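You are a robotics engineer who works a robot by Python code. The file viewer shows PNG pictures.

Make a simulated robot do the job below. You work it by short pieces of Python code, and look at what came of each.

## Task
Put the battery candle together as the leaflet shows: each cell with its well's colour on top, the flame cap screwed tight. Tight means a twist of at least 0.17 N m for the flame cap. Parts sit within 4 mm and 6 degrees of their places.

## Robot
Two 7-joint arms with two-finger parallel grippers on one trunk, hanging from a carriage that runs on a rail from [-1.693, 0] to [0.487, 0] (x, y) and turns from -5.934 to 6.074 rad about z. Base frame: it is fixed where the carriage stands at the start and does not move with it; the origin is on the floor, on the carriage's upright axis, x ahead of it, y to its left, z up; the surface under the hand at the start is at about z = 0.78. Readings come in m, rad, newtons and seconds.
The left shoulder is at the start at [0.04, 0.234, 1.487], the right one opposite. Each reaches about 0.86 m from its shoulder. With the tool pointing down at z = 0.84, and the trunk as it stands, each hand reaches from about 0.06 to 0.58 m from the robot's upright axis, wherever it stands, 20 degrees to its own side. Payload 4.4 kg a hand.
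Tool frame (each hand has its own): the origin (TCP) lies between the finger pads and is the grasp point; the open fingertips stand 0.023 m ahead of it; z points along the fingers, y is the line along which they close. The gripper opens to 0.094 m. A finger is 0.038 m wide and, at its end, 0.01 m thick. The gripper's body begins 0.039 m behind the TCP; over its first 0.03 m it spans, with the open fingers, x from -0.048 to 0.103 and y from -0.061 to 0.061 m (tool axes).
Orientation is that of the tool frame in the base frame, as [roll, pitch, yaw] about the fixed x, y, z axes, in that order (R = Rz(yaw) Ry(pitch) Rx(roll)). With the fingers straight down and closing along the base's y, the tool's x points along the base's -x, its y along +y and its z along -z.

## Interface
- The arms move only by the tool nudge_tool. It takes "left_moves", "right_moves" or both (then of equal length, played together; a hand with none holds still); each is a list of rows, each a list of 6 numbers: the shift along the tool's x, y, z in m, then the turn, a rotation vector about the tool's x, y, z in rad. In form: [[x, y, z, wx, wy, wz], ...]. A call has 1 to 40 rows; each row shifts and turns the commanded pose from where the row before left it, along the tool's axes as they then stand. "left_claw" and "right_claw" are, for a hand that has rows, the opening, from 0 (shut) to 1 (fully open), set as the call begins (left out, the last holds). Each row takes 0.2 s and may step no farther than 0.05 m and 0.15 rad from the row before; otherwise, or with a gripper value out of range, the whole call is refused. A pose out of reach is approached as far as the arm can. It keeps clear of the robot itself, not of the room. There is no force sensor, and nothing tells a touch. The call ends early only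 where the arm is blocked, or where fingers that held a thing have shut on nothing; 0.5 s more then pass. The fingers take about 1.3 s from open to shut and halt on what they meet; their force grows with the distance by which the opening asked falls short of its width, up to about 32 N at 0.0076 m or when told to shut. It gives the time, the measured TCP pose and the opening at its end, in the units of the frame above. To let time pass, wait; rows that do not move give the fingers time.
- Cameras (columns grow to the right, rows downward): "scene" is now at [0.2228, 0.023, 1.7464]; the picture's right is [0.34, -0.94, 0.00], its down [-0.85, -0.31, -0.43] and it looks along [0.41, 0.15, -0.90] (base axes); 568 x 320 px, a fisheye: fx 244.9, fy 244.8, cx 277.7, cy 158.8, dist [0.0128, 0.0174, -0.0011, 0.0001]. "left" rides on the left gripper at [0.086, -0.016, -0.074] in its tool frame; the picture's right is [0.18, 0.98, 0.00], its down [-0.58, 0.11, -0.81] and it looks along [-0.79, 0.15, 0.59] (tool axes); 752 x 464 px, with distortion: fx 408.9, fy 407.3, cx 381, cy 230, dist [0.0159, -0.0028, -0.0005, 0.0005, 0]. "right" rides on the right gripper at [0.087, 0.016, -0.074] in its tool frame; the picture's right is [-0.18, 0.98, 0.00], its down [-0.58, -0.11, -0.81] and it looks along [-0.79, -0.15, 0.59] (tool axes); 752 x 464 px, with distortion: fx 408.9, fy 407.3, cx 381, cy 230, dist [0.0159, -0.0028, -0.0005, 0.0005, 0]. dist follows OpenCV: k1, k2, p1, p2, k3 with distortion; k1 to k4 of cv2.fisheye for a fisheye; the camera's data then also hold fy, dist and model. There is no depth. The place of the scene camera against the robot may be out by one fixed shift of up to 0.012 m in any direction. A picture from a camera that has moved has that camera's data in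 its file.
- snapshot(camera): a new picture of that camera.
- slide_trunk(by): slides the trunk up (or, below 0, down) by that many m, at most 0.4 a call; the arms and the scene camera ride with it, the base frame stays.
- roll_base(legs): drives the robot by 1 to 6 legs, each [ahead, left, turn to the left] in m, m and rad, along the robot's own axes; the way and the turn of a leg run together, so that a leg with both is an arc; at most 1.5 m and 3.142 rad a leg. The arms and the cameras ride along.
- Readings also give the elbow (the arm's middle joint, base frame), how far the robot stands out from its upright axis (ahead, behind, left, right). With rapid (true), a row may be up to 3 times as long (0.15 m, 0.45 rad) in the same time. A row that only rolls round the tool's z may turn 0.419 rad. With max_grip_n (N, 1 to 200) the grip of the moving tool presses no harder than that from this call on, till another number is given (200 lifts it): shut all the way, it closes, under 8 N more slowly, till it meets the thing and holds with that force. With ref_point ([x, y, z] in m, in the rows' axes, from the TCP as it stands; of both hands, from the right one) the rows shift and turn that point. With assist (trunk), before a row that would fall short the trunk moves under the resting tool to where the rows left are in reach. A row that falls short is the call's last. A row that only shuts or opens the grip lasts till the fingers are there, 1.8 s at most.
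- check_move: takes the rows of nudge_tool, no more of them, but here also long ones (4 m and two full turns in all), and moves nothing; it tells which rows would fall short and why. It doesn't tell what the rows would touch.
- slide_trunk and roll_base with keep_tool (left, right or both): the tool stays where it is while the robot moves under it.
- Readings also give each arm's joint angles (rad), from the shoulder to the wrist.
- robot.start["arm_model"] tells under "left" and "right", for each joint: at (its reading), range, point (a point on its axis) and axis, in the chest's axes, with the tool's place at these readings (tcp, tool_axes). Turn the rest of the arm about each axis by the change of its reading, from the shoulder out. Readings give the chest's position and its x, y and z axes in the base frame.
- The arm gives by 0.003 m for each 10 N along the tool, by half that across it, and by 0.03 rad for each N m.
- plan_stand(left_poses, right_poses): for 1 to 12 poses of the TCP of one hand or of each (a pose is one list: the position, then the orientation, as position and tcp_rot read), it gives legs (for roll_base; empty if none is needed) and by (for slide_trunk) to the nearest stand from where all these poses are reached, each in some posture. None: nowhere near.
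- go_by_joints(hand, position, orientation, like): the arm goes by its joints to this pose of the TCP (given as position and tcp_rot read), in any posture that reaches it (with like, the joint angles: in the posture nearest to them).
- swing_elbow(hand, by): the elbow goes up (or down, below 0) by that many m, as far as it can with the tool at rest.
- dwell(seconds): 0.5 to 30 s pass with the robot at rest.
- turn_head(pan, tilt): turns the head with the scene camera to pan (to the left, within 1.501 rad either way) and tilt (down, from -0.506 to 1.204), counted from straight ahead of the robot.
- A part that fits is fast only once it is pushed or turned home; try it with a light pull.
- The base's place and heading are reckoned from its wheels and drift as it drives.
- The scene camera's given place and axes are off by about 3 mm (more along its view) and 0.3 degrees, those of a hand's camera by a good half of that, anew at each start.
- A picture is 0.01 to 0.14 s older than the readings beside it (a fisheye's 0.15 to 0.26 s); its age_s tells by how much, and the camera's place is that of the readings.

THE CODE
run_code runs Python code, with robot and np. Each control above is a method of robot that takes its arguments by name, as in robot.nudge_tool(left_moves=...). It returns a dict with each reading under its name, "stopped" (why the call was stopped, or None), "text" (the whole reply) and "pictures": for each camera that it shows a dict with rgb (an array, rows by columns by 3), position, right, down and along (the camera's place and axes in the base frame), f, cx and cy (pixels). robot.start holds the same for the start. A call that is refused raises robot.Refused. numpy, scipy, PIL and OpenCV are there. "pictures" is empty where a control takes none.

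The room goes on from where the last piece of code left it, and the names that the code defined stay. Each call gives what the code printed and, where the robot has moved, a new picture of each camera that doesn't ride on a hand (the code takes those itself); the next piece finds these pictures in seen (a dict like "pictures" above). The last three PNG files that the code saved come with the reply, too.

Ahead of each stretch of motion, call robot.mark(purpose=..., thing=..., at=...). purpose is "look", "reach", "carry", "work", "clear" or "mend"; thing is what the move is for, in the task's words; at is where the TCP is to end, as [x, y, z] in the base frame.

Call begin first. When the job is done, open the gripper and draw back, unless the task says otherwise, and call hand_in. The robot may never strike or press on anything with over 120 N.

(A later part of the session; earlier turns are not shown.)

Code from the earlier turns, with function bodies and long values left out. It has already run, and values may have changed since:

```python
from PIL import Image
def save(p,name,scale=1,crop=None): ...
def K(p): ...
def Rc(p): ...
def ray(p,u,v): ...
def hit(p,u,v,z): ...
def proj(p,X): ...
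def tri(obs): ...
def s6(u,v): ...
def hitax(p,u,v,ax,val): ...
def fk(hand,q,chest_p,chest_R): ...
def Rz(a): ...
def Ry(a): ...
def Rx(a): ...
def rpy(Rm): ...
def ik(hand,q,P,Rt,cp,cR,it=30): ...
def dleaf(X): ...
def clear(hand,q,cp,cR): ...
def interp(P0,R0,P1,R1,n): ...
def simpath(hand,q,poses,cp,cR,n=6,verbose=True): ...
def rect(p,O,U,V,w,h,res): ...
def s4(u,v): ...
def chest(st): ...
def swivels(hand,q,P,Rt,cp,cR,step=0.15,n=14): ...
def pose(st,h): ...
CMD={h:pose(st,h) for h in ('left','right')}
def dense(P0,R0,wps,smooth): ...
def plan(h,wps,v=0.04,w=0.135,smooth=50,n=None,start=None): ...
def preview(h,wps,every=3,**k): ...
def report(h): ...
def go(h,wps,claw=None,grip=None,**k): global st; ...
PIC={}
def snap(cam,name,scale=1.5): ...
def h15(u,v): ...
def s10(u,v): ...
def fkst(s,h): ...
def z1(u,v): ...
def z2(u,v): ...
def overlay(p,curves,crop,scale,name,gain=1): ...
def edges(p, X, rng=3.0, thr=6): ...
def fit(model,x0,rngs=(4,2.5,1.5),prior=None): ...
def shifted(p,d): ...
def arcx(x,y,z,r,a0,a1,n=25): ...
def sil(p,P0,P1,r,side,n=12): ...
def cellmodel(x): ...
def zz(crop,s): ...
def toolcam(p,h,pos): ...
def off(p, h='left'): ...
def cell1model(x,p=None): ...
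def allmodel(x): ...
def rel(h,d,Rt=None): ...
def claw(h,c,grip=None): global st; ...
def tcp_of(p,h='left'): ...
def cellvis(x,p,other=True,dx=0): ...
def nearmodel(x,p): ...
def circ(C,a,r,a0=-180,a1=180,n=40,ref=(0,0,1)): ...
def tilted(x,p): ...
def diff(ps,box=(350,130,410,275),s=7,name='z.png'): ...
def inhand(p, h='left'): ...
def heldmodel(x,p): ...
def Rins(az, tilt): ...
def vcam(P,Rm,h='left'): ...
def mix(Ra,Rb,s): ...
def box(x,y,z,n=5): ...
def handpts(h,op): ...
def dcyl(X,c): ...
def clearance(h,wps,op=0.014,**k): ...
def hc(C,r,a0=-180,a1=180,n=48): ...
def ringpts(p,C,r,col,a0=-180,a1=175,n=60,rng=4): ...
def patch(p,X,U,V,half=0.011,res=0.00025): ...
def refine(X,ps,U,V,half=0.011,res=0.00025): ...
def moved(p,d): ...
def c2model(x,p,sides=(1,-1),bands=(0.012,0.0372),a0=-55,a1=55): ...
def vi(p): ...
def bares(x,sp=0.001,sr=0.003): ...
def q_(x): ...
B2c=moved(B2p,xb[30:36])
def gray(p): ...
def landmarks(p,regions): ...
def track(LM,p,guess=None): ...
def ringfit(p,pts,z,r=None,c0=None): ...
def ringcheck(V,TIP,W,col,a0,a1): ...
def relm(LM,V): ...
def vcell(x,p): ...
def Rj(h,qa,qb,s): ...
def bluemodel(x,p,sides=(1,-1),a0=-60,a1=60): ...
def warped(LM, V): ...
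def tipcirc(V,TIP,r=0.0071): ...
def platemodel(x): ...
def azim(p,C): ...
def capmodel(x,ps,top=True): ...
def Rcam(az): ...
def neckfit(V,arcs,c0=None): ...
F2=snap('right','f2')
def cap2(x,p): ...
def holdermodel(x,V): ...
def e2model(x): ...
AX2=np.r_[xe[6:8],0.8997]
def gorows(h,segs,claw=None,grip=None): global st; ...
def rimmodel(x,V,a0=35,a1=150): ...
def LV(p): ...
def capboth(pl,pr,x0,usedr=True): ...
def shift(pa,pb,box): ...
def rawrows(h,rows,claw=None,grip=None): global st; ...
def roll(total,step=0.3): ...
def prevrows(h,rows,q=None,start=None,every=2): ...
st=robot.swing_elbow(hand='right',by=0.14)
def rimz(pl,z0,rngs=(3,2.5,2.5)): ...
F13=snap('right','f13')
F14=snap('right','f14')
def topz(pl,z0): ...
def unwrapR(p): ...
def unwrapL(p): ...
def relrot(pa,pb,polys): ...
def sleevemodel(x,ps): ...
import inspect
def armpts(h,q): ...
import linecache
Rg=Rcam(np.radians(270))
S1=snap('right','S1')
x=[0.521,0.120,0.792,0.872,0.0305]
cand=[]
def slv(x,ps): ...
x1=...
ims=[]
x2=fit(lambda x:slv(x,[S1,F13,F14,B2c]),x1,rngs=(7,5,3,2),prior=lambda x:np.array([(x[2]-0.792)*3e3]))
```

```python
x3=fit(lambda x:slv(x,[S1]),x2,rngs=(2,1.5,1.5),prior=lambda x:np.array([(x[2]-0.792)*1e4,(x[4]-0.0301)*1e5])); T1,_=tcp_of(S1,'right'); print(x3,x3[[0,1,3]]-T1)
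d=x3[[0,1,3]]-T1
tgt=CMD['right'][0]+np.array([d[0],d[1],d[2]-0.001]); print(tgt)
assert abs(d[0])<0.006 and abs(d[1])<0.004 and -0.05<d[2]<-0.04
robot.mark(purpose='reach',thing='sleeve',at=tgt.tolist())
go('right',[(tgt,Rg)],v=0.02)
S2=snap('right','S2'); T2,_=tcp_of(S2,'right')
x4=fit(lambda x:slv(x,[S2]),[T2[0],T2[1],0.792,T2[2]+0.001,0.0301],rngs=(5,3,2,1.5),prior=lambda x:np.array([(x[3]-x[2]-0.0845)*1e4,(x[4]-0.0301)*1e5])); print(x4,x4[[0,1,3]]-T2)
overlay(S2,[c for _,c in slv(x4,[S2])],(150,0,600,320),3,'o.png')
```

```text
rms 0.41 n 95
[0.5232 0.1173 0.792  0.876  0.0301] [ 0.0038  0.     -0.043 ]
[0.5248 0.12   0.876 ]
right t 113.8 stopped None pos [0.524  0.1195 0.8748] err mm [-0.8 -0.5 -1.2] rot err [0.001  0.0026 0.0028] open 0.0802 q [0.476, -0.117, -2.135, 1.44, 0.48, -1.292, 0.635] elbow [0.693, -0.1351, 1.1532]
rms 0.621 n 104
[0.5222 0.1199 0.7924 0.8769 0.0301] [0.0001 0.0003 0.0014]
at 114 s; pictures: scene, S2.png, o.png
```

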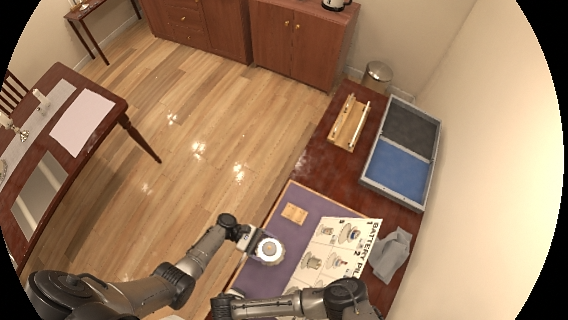

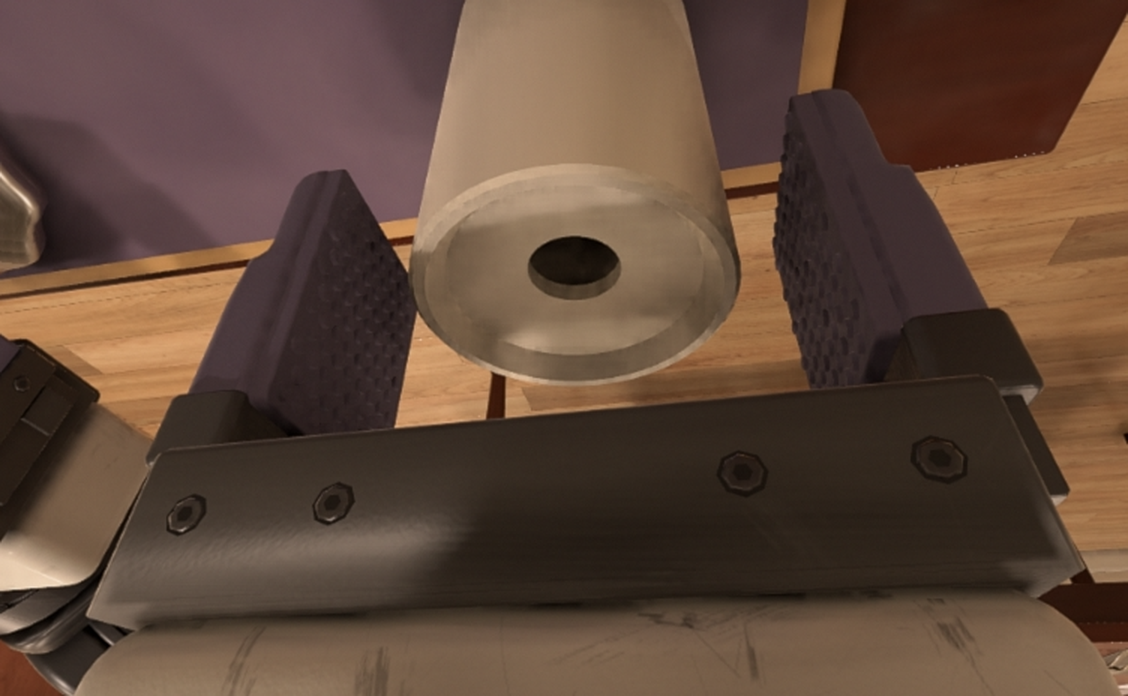

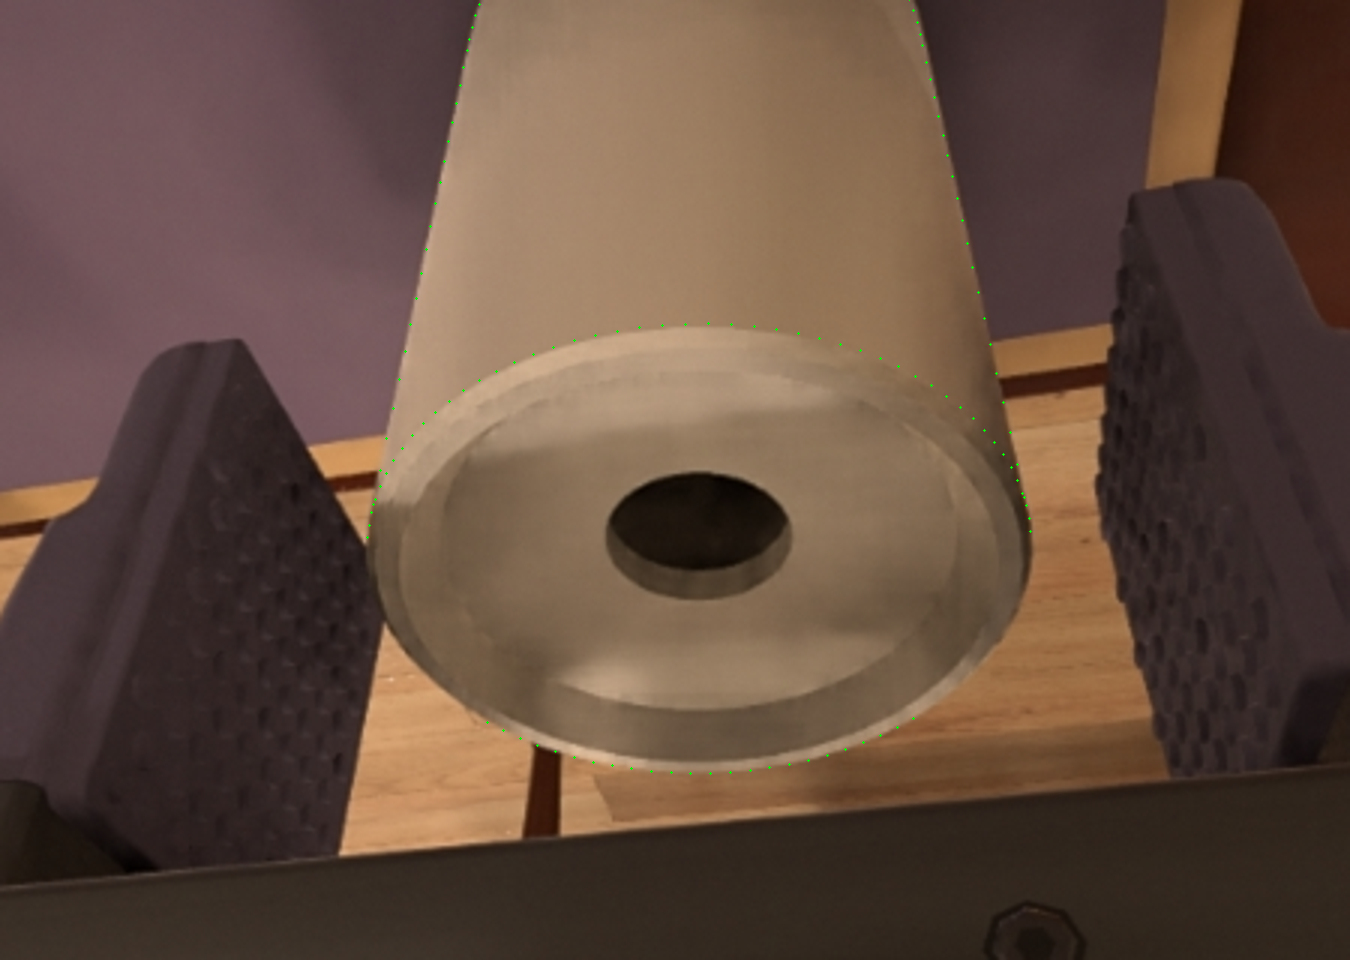

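```python
claw('right',0.0,grip=18)
S3=snap('right','S3'); T3,R3=tcp_of(S3,'right')
def inhand(p,r=0.0301):
    T,Rt=tcp_of(p,'right')
    x=fit(lambda x:slv(x,[p]),[T[0],T[1],T[2]-0.083,T[2]+0.0014,r],rngs=(5,3,2,1.5),prior=lambda x:np.array([(x[3]-x[2]-0.0845)*1e4,(x[4]-r)*1e5])); return x,x[[0,1,3]]-T
print(inhand(S3))
```

```text
right t 115.4 stopped None pos [0.524  0.1196 0.8748] err mm [-0.8 -0.4 -1.2] rot err [0.002  0.0026 0.0028] open 0.0596 q [0.478, -0.117, -2.135, 1.44, 0.48, -1.292, 0.637] elbow [0.6975, -0.134, 1.1535]
rms 0.63 n 107
(array([0.5221, 0.1199, 0.7924, 0.8769, 0.0301]), array([-0.0001,  0.0001,  0.0014]))
at 115 s; pictures: scene, S3.png
```

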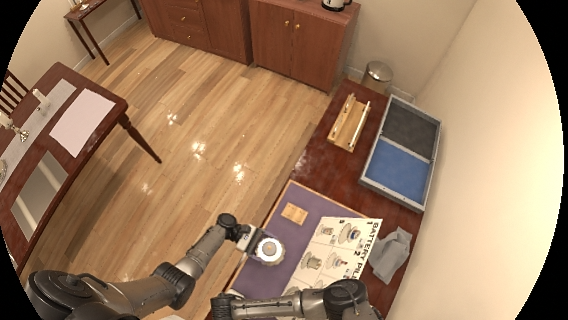

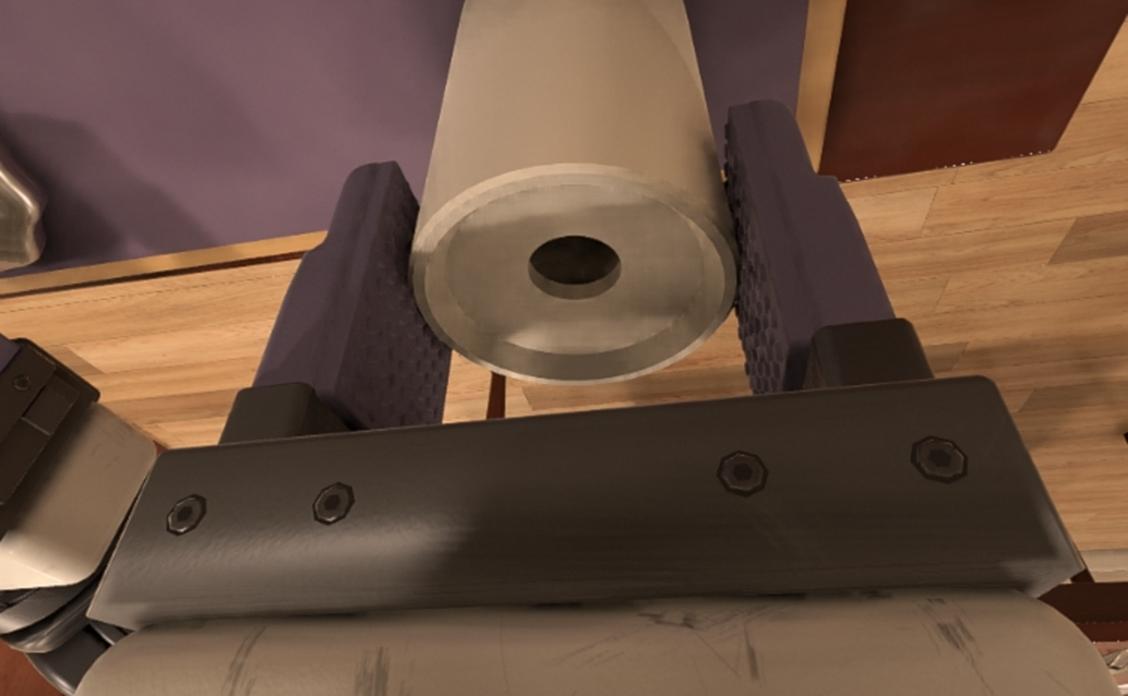

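```python
GRIPZ=CMD['right'][0][2]; GRIPM=np.array(st['right_position']) if 'right_position' in st else pose(st,'right')[0]
P0=CMD['right'][0].copy()
wps=[(np.array([P0[0]+0.003,P0[1],0.95]),Rg),(np.array([0.60,0.113,1.05]),Rg),(np.array([0.68,0.107,1.08]),Rg),(np.array([0.7466,0.1047,1.074]),Rg)]
preview('right',wps)
robot.mark(purpose='carry',thing='sleeve',at=[0.7466,0.1047,0.9455])
go('right',[rel('right',[0,0,0.015])],v=0.015)
S4=snap('right','S4'); x,d=inhand(S4); print(x,d)
if abs(d[2]-0.0014)<0.001 and st['right_opening']>0.058:
    go('right',wps,v=0.035)
    S5=snap('right','S5'); print(inhand(S5)); S5l=snap('left','S5l')
```

```text
0 [0.526 0.12  0.895] cam [0.51  0.034 0.969] e0.000 leaf 0.096 elb [ 0.71 -0.14  1.15] [ 0.5  -0.11 -2.12  1.52  0.49 -1.35  0.66]
3 [0.564 0.116 1.   ] cam [0.548 0.03  1.074] e0.000 leaf 0.125 elb [ 0.76 -0.14  1.18] [ 0.65 -0.06 -2.01  1.86  0.61 -1.59  0.7 ]
6 [0.652 0.109 1.069] cam [0.636 0.023 1.143] e0.000 leaf 0.167 elb [ 0.82 -0.17  1.23] [ 0.83  0.04 -1.84  2.    0.79 -1.65  0.61]
9 [0.747 0.105 1.074] cam [0.731 0.019 1.148] e0.000 leaf 0.190 elb [ 0.85 -0.2   1.26] [ 0.94  0.14 -1.75  1.91  0.9  -1.55  0.41]
10 every row is in reach
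right t 116.2 stopped None pos [0.5252 0.1201 0.892 ] err mm [0.4 0.1 1. ] rot err [0.004  0.0026 0.0038] open 0.0596 q [0.494, -0.108, -2.122, 1.499, 0.485, -1.335, 0.648] elbow [0.7033, -0.1367, 1.1526]
rms 0.712 n 114
[0.5243 0.12   0.8081 0.8926 0.0301] [-0.      0.0002  0.0015]
right t 118.8 stopped None pos [0.7466 0.1033 1.075 ] err mm [-0.  -1.4  1. ] rot err [0.004  0.0026 0.0038] open 0.0596 q [0.934, 0.147, -1.735, 1.915, 0.895, -1.56, 0.396] elbow [0.8507, -0.2056, 1.259]
rms 0.419 n 93
(array([0.7459, 0.1018, 0.9946, 1.0791, 0.0301]), array([-0.    , -0.0002,  0.0024]))
at 119 s; pictures: scene, S4.png, S5.png, S5l.png
```

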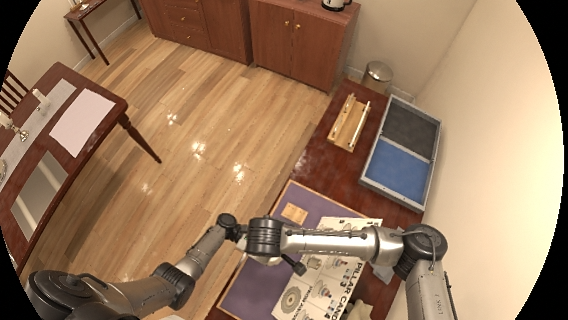

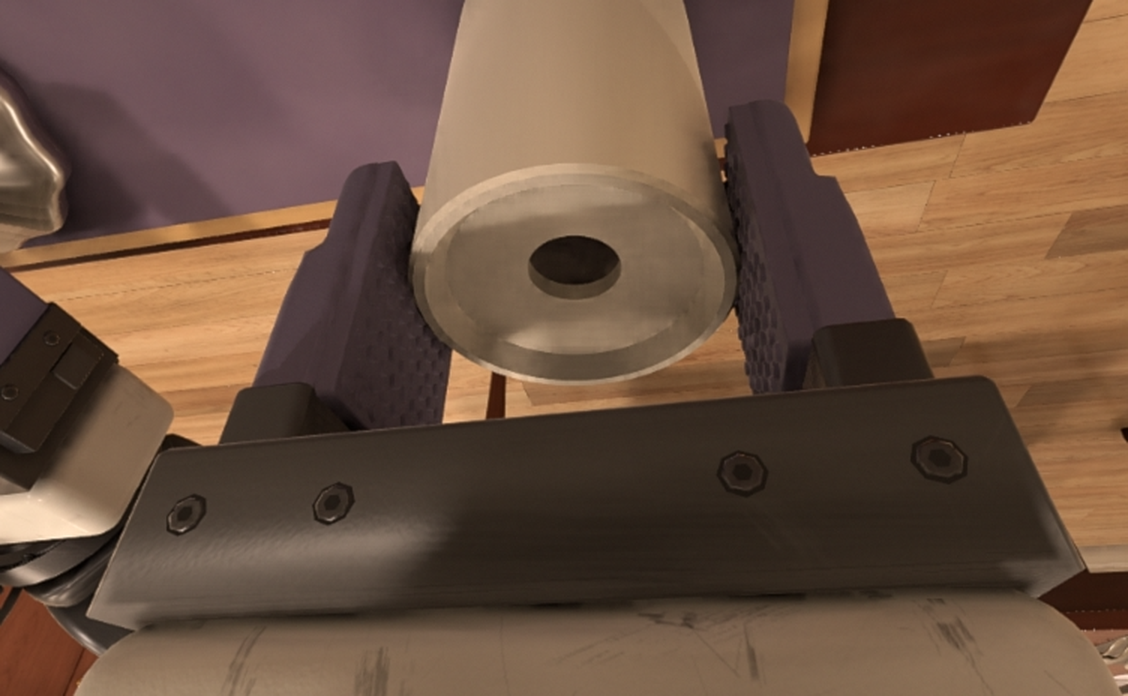

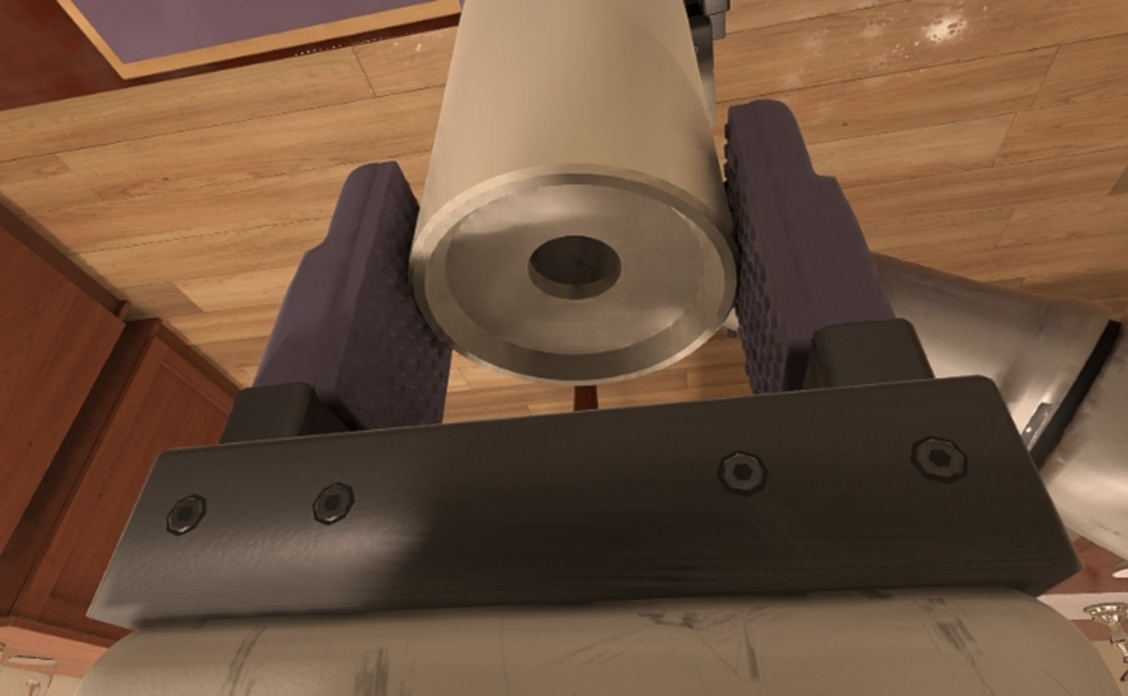

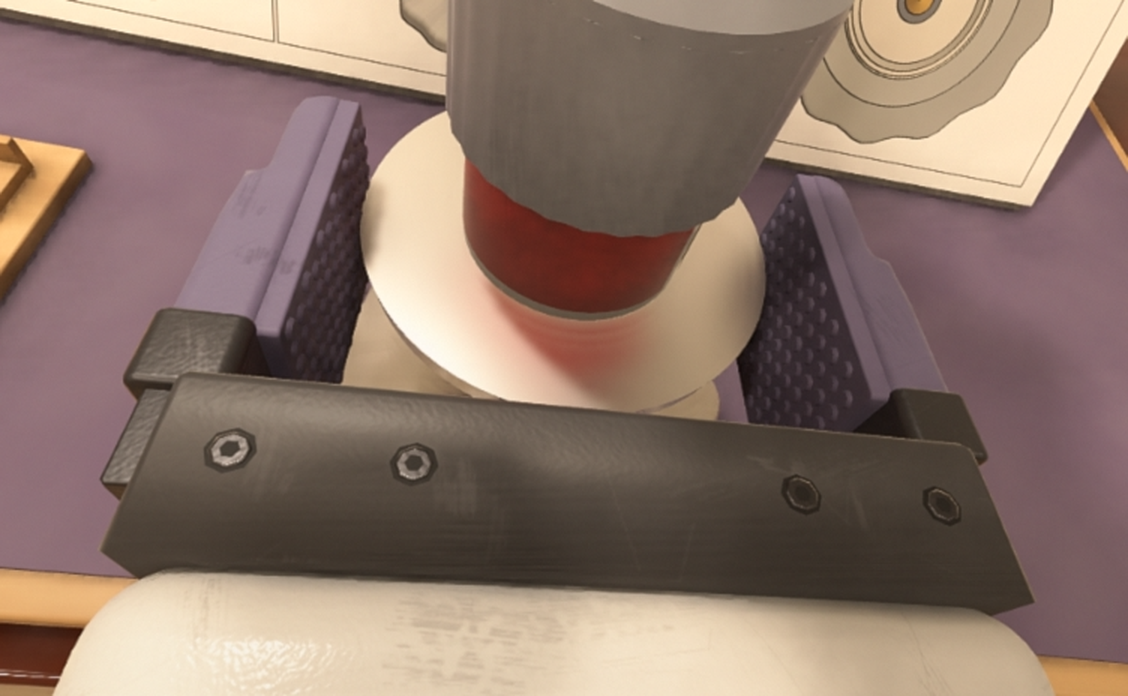

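```python
go('right',[(np.array([0.7466,0.1047,1.0105]),Rg)],v=0.02)
S6=snap('right','S6'); S6l=snap('left','S6l')
V=LV(S6l)
overlay(V,[hc([*AX2[:2],0.9275],0.030),hc([*AX2[:2],0.9204],0.0255),hc([*AX2[:2],0.8892],0.0255)],(250,0,620,200),4,'o.png')
```

```text
right t 120.2 stopped None pos [0.7486 0.1048 1.0113] err mm [2.  0.1 0.8] rot err [0.004  0.0006 0.0038] open 0.0596 q [0.855, 0.138, -1.794, 1.761, 0.808, -1.44, 0.33] elbow [0.8307, -0.205, 1.2374]
at 120 s; pictures: scene, S6.png, S6l.png, o.png
```

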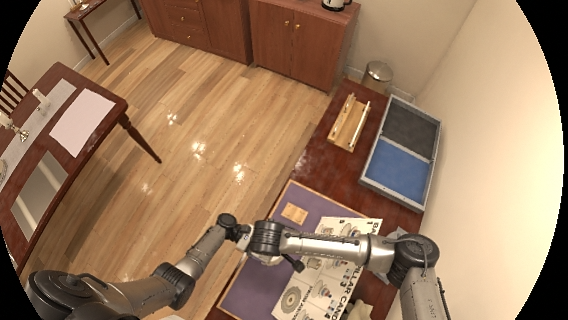

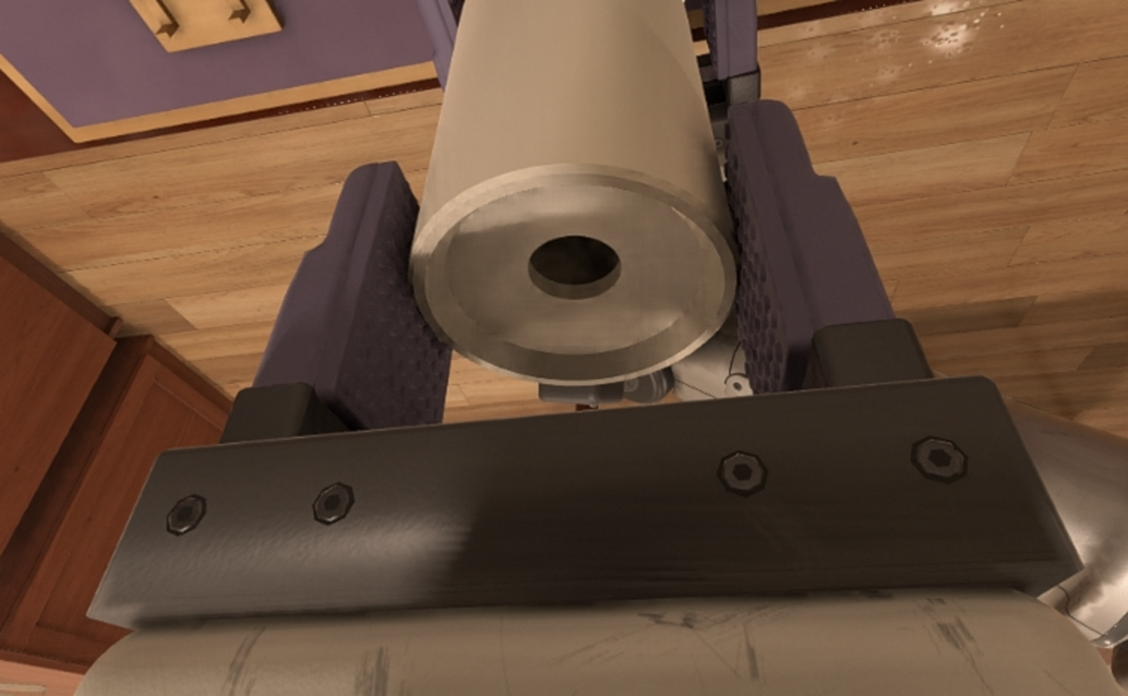

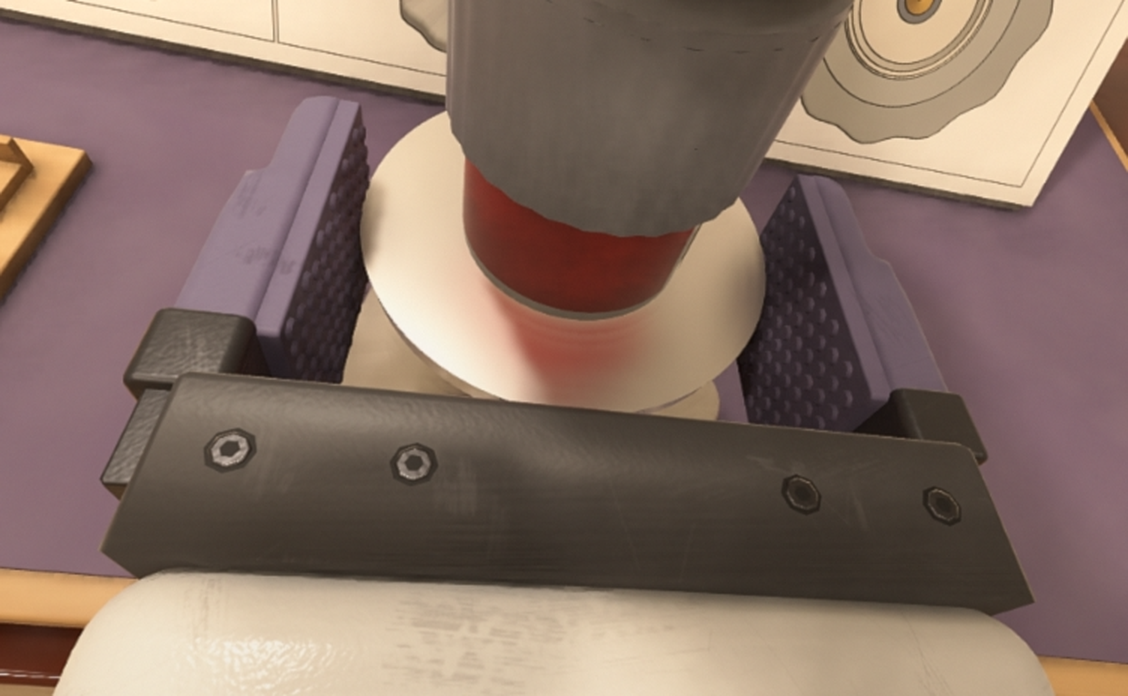

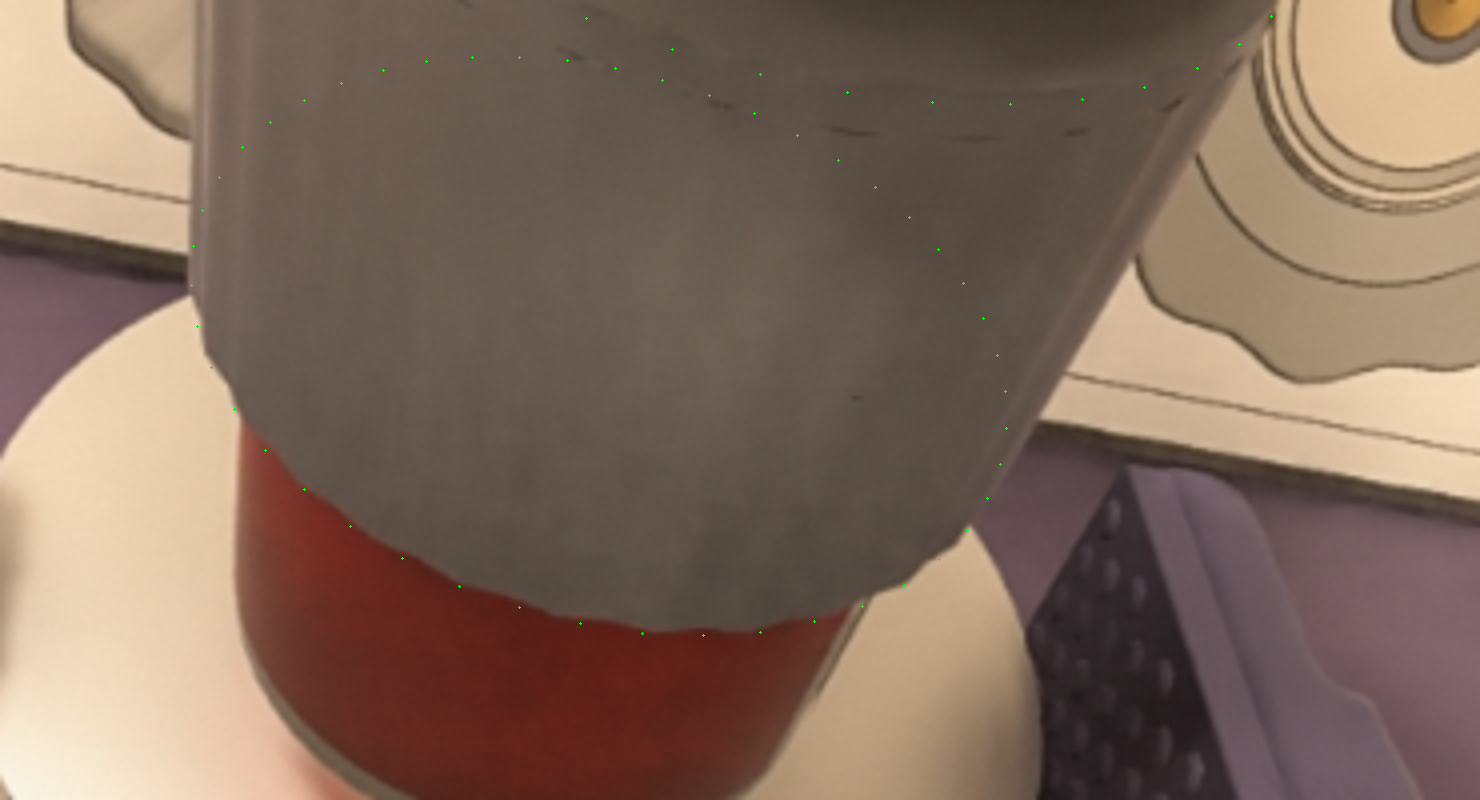

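```python
go('right',[(np.array([0.7464,0.1047,1.0045]),Rg)],v=0.006)
S7=snap('right','S7'); S7l=snap('left','S7l')
V=LV(S7l)
overlay(V,[hc([*AX2[:2],0.9215],0.030,n=100)],(250,0,620,200),4,'o.png')
print(tcp_of(S7,'right')[0])
```

```text
right t 120.9 stopped None pos [0.7474 0.1039 1.0023] err mm [ 1.  -0.8 -2.2] rot err [0.003  0.0006 0.0038] open 0.0596 q [0.857, 0.133, -1.815, 1.744, 0.806, -1.415, 0.335] elbow [0.8349, -0.2046, 1.2341]
[0.7459 0.1022 1.0031]
at 121 s; pictures: scene, S7.png, S7l.png, o.png
```

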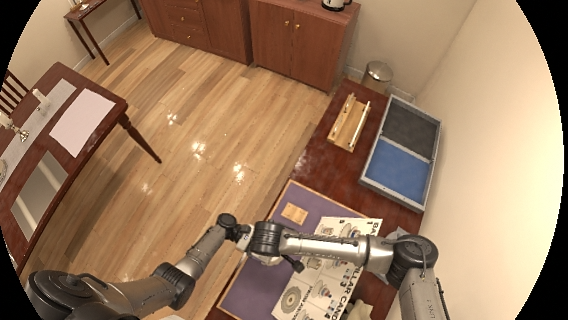

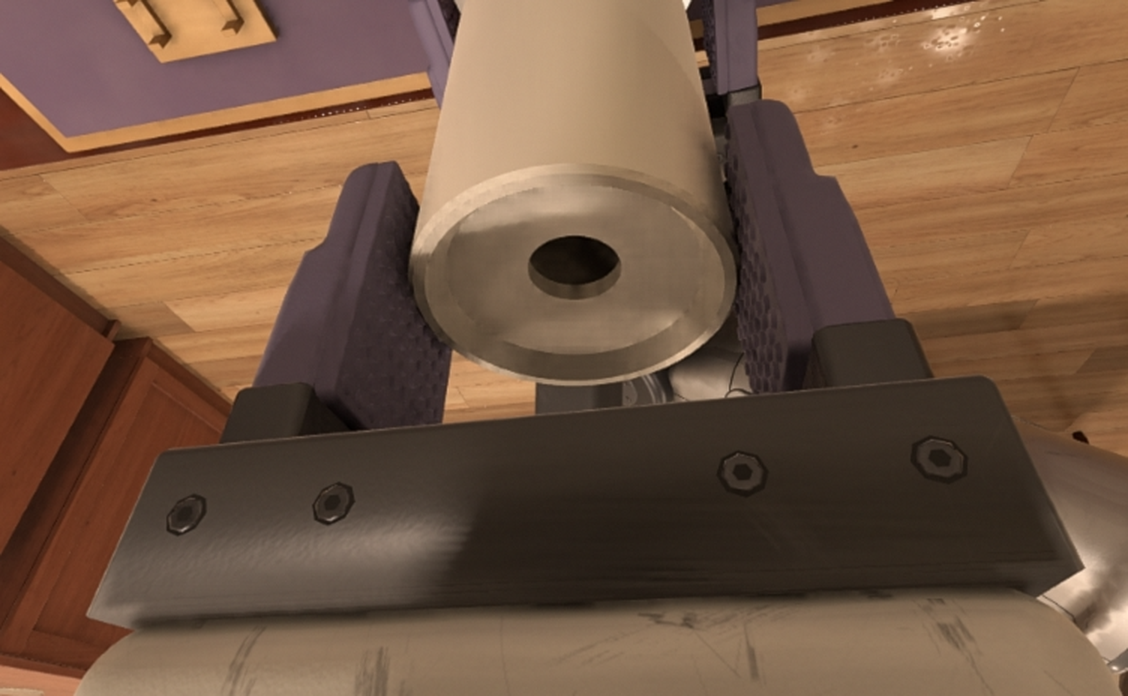

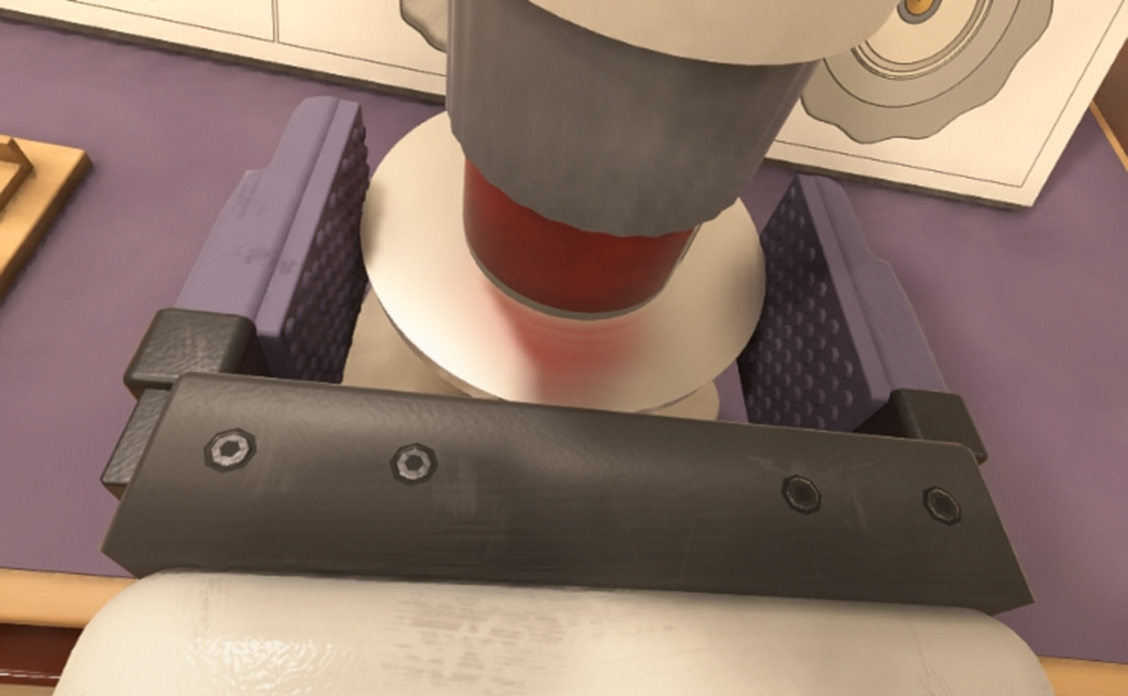

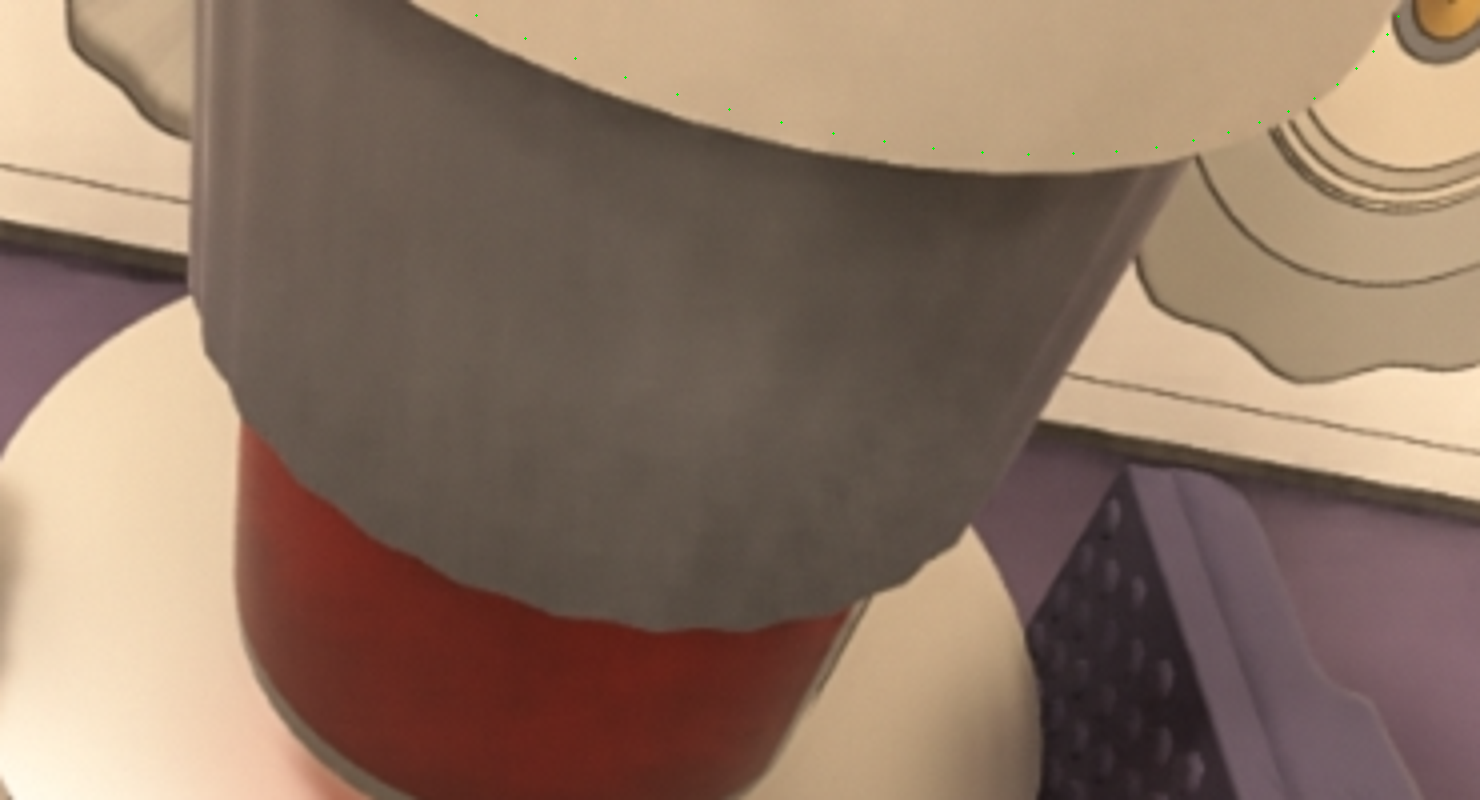

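```python
def rimfit(pl,z0,r=0.030,rngs=(8,5,3,2,1.5),x0=None):
    V=LV(pl)
    def m(x):
        a=azim(V,x[:2]); return [(V,hc(x,r,a-72,a+72,120))]+[(V,sil(V,x+[0,0,0.002],x+[0,0,0.05],r,s,40)) for s in (1,-1)]
    x=fit(m,[*(AX2[:2] if x0 is None else x0),z0],rngs=rngs); overlay(V,[c for _,c in m(x)],(220,0,640,290),3,'o.png'); print('rim',np.round(x,4),'off mm',np.round((x[:2]-AX2[:2])*1e3,2)); return x
rimfit(S7l,0.921)
print(np.abs(np.asarray(S7['rgb']).astype(float)-np.asarray(S6['rgb']))[150:205,345:420].mean())
```

```text
rms 0.14 n 76
rim [0.7452 0.1032 0.9199] off mm [-0.38 -1.41]
7.1878787878787875
at 121 s; pictures: o.png
```

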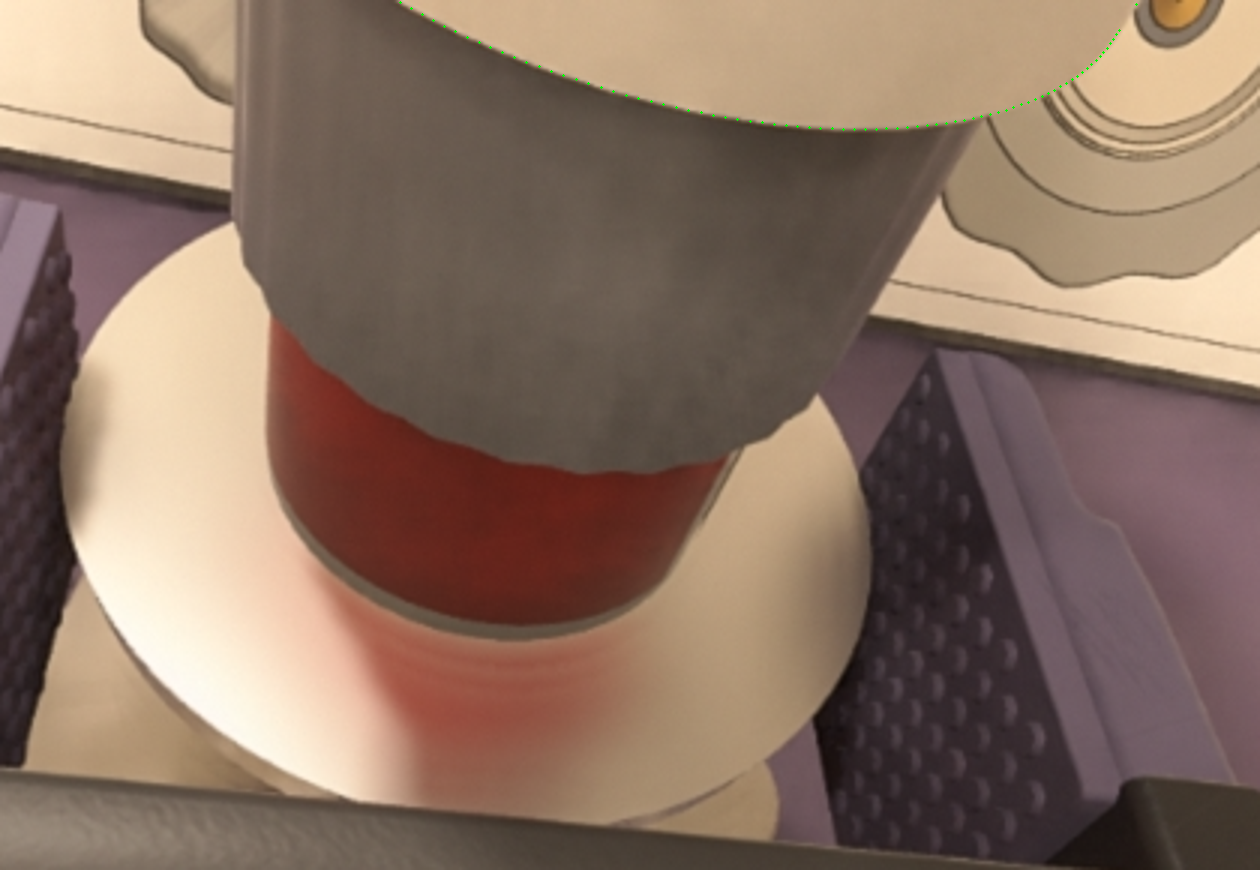

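```python
go('right',[(np.array([0.7467,0.1058,1.002]),Rg),(np.array([0.7467,0.1058,0.978]),Rg)],v=0.006)
S8=snap('right','S8'); S8l=snap('left','S8l')
rimfit(S8l,0.895)
```

```text
right t 122.6 stopped None pos [0.7456 0.1067 0.9777] err mm [-1.1  0.9 -0.3] rot err [0.004  0.0006 0.0038] open 0.0596 q [0.826, 0.12, -1.831, 1.672, 0.78, -1.367, 0.307] elbow [0.823, -0.1965, 1.2272]
rms 0.263 n 142
rim [0.7448 0.1049 0.8942] off mm [-0.72  0.24]
at 123 s; pictures: scene, S8.png, S8l.png, o.png
```

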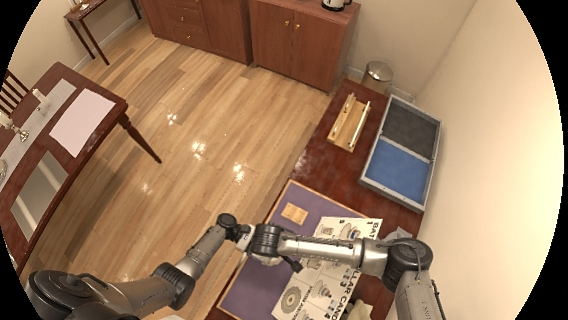

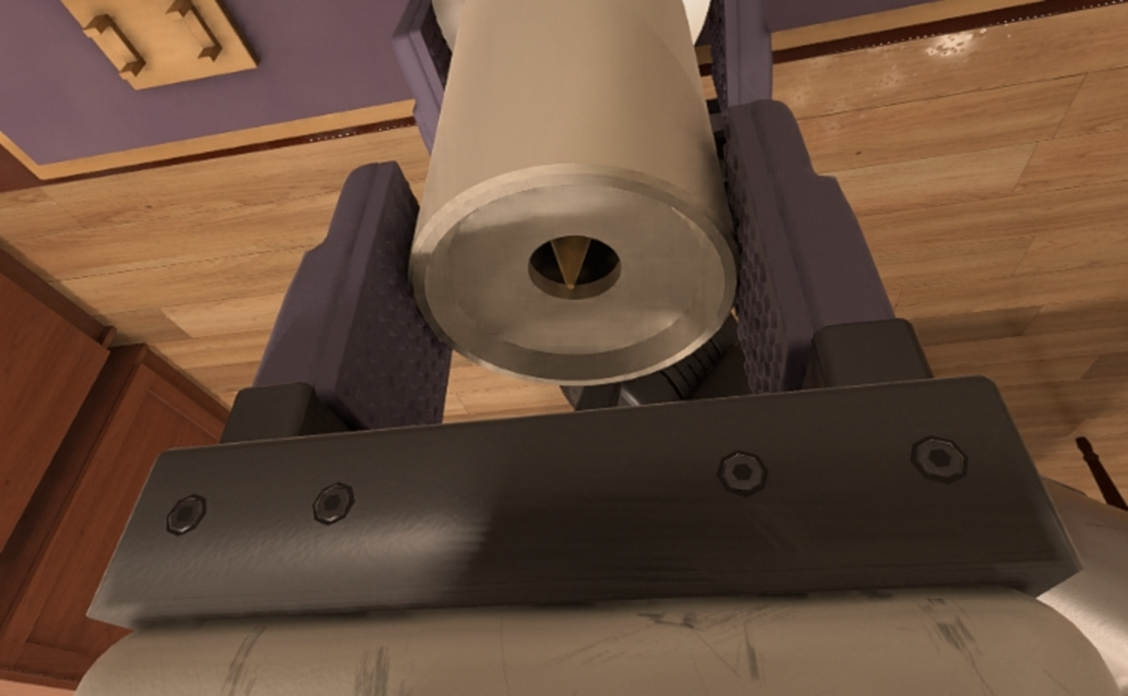

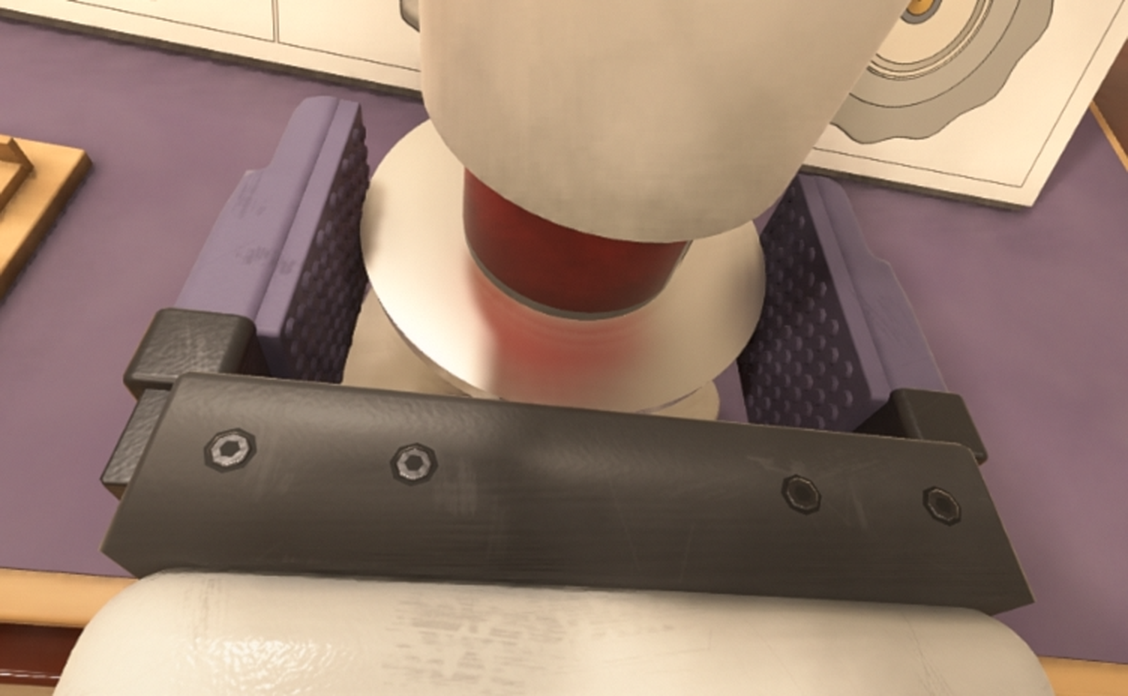

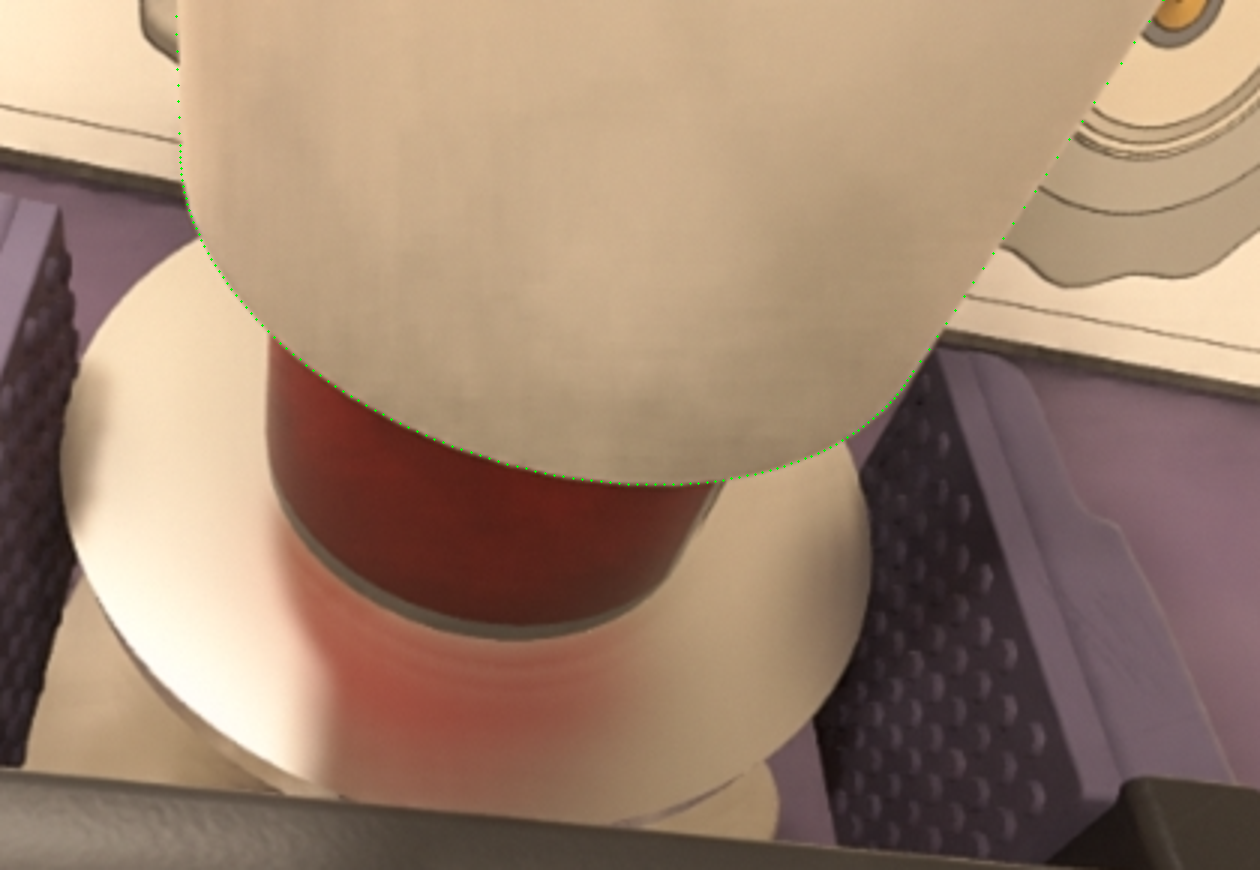

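```python
robot.mark(purpose='carry',thing='sleeve',at=[0.7473,0.1056,0.9448])
go('right',[(np.array([0.7473,0.1056,0.9448]),Rg)],v=0.007)
S9=snap('right','S9'); S9l=snap('left','S9l')
rimfit(S9l,0.8615); print(inhand(S9))
```

```text
right t 124.0 stopped None pos [0.7474 0.1038 0.9445] err mm [ 0.1 -1.8 -0.3] rot err [ 0.003   0.0006 -0.0002] open 0.0596 q [0.784, 0.108, -1.848, 1.576, 0.75, -1.302, 0.272] elbow [0.8123, -0.1977, 1.2151]
rms 0.19 n 192
rim [0.7455 0.1039 0.8614] off mm [-0.08 -0.77]
rms 0.643 n 94
(array([0.7457, 0.1034, 0.8623, 0.9468, 0.0301]), array([0.    , 0.0001, 0.0018]))
at 124 s; pictures: scene, S9.png, S9l.png, o.png
```

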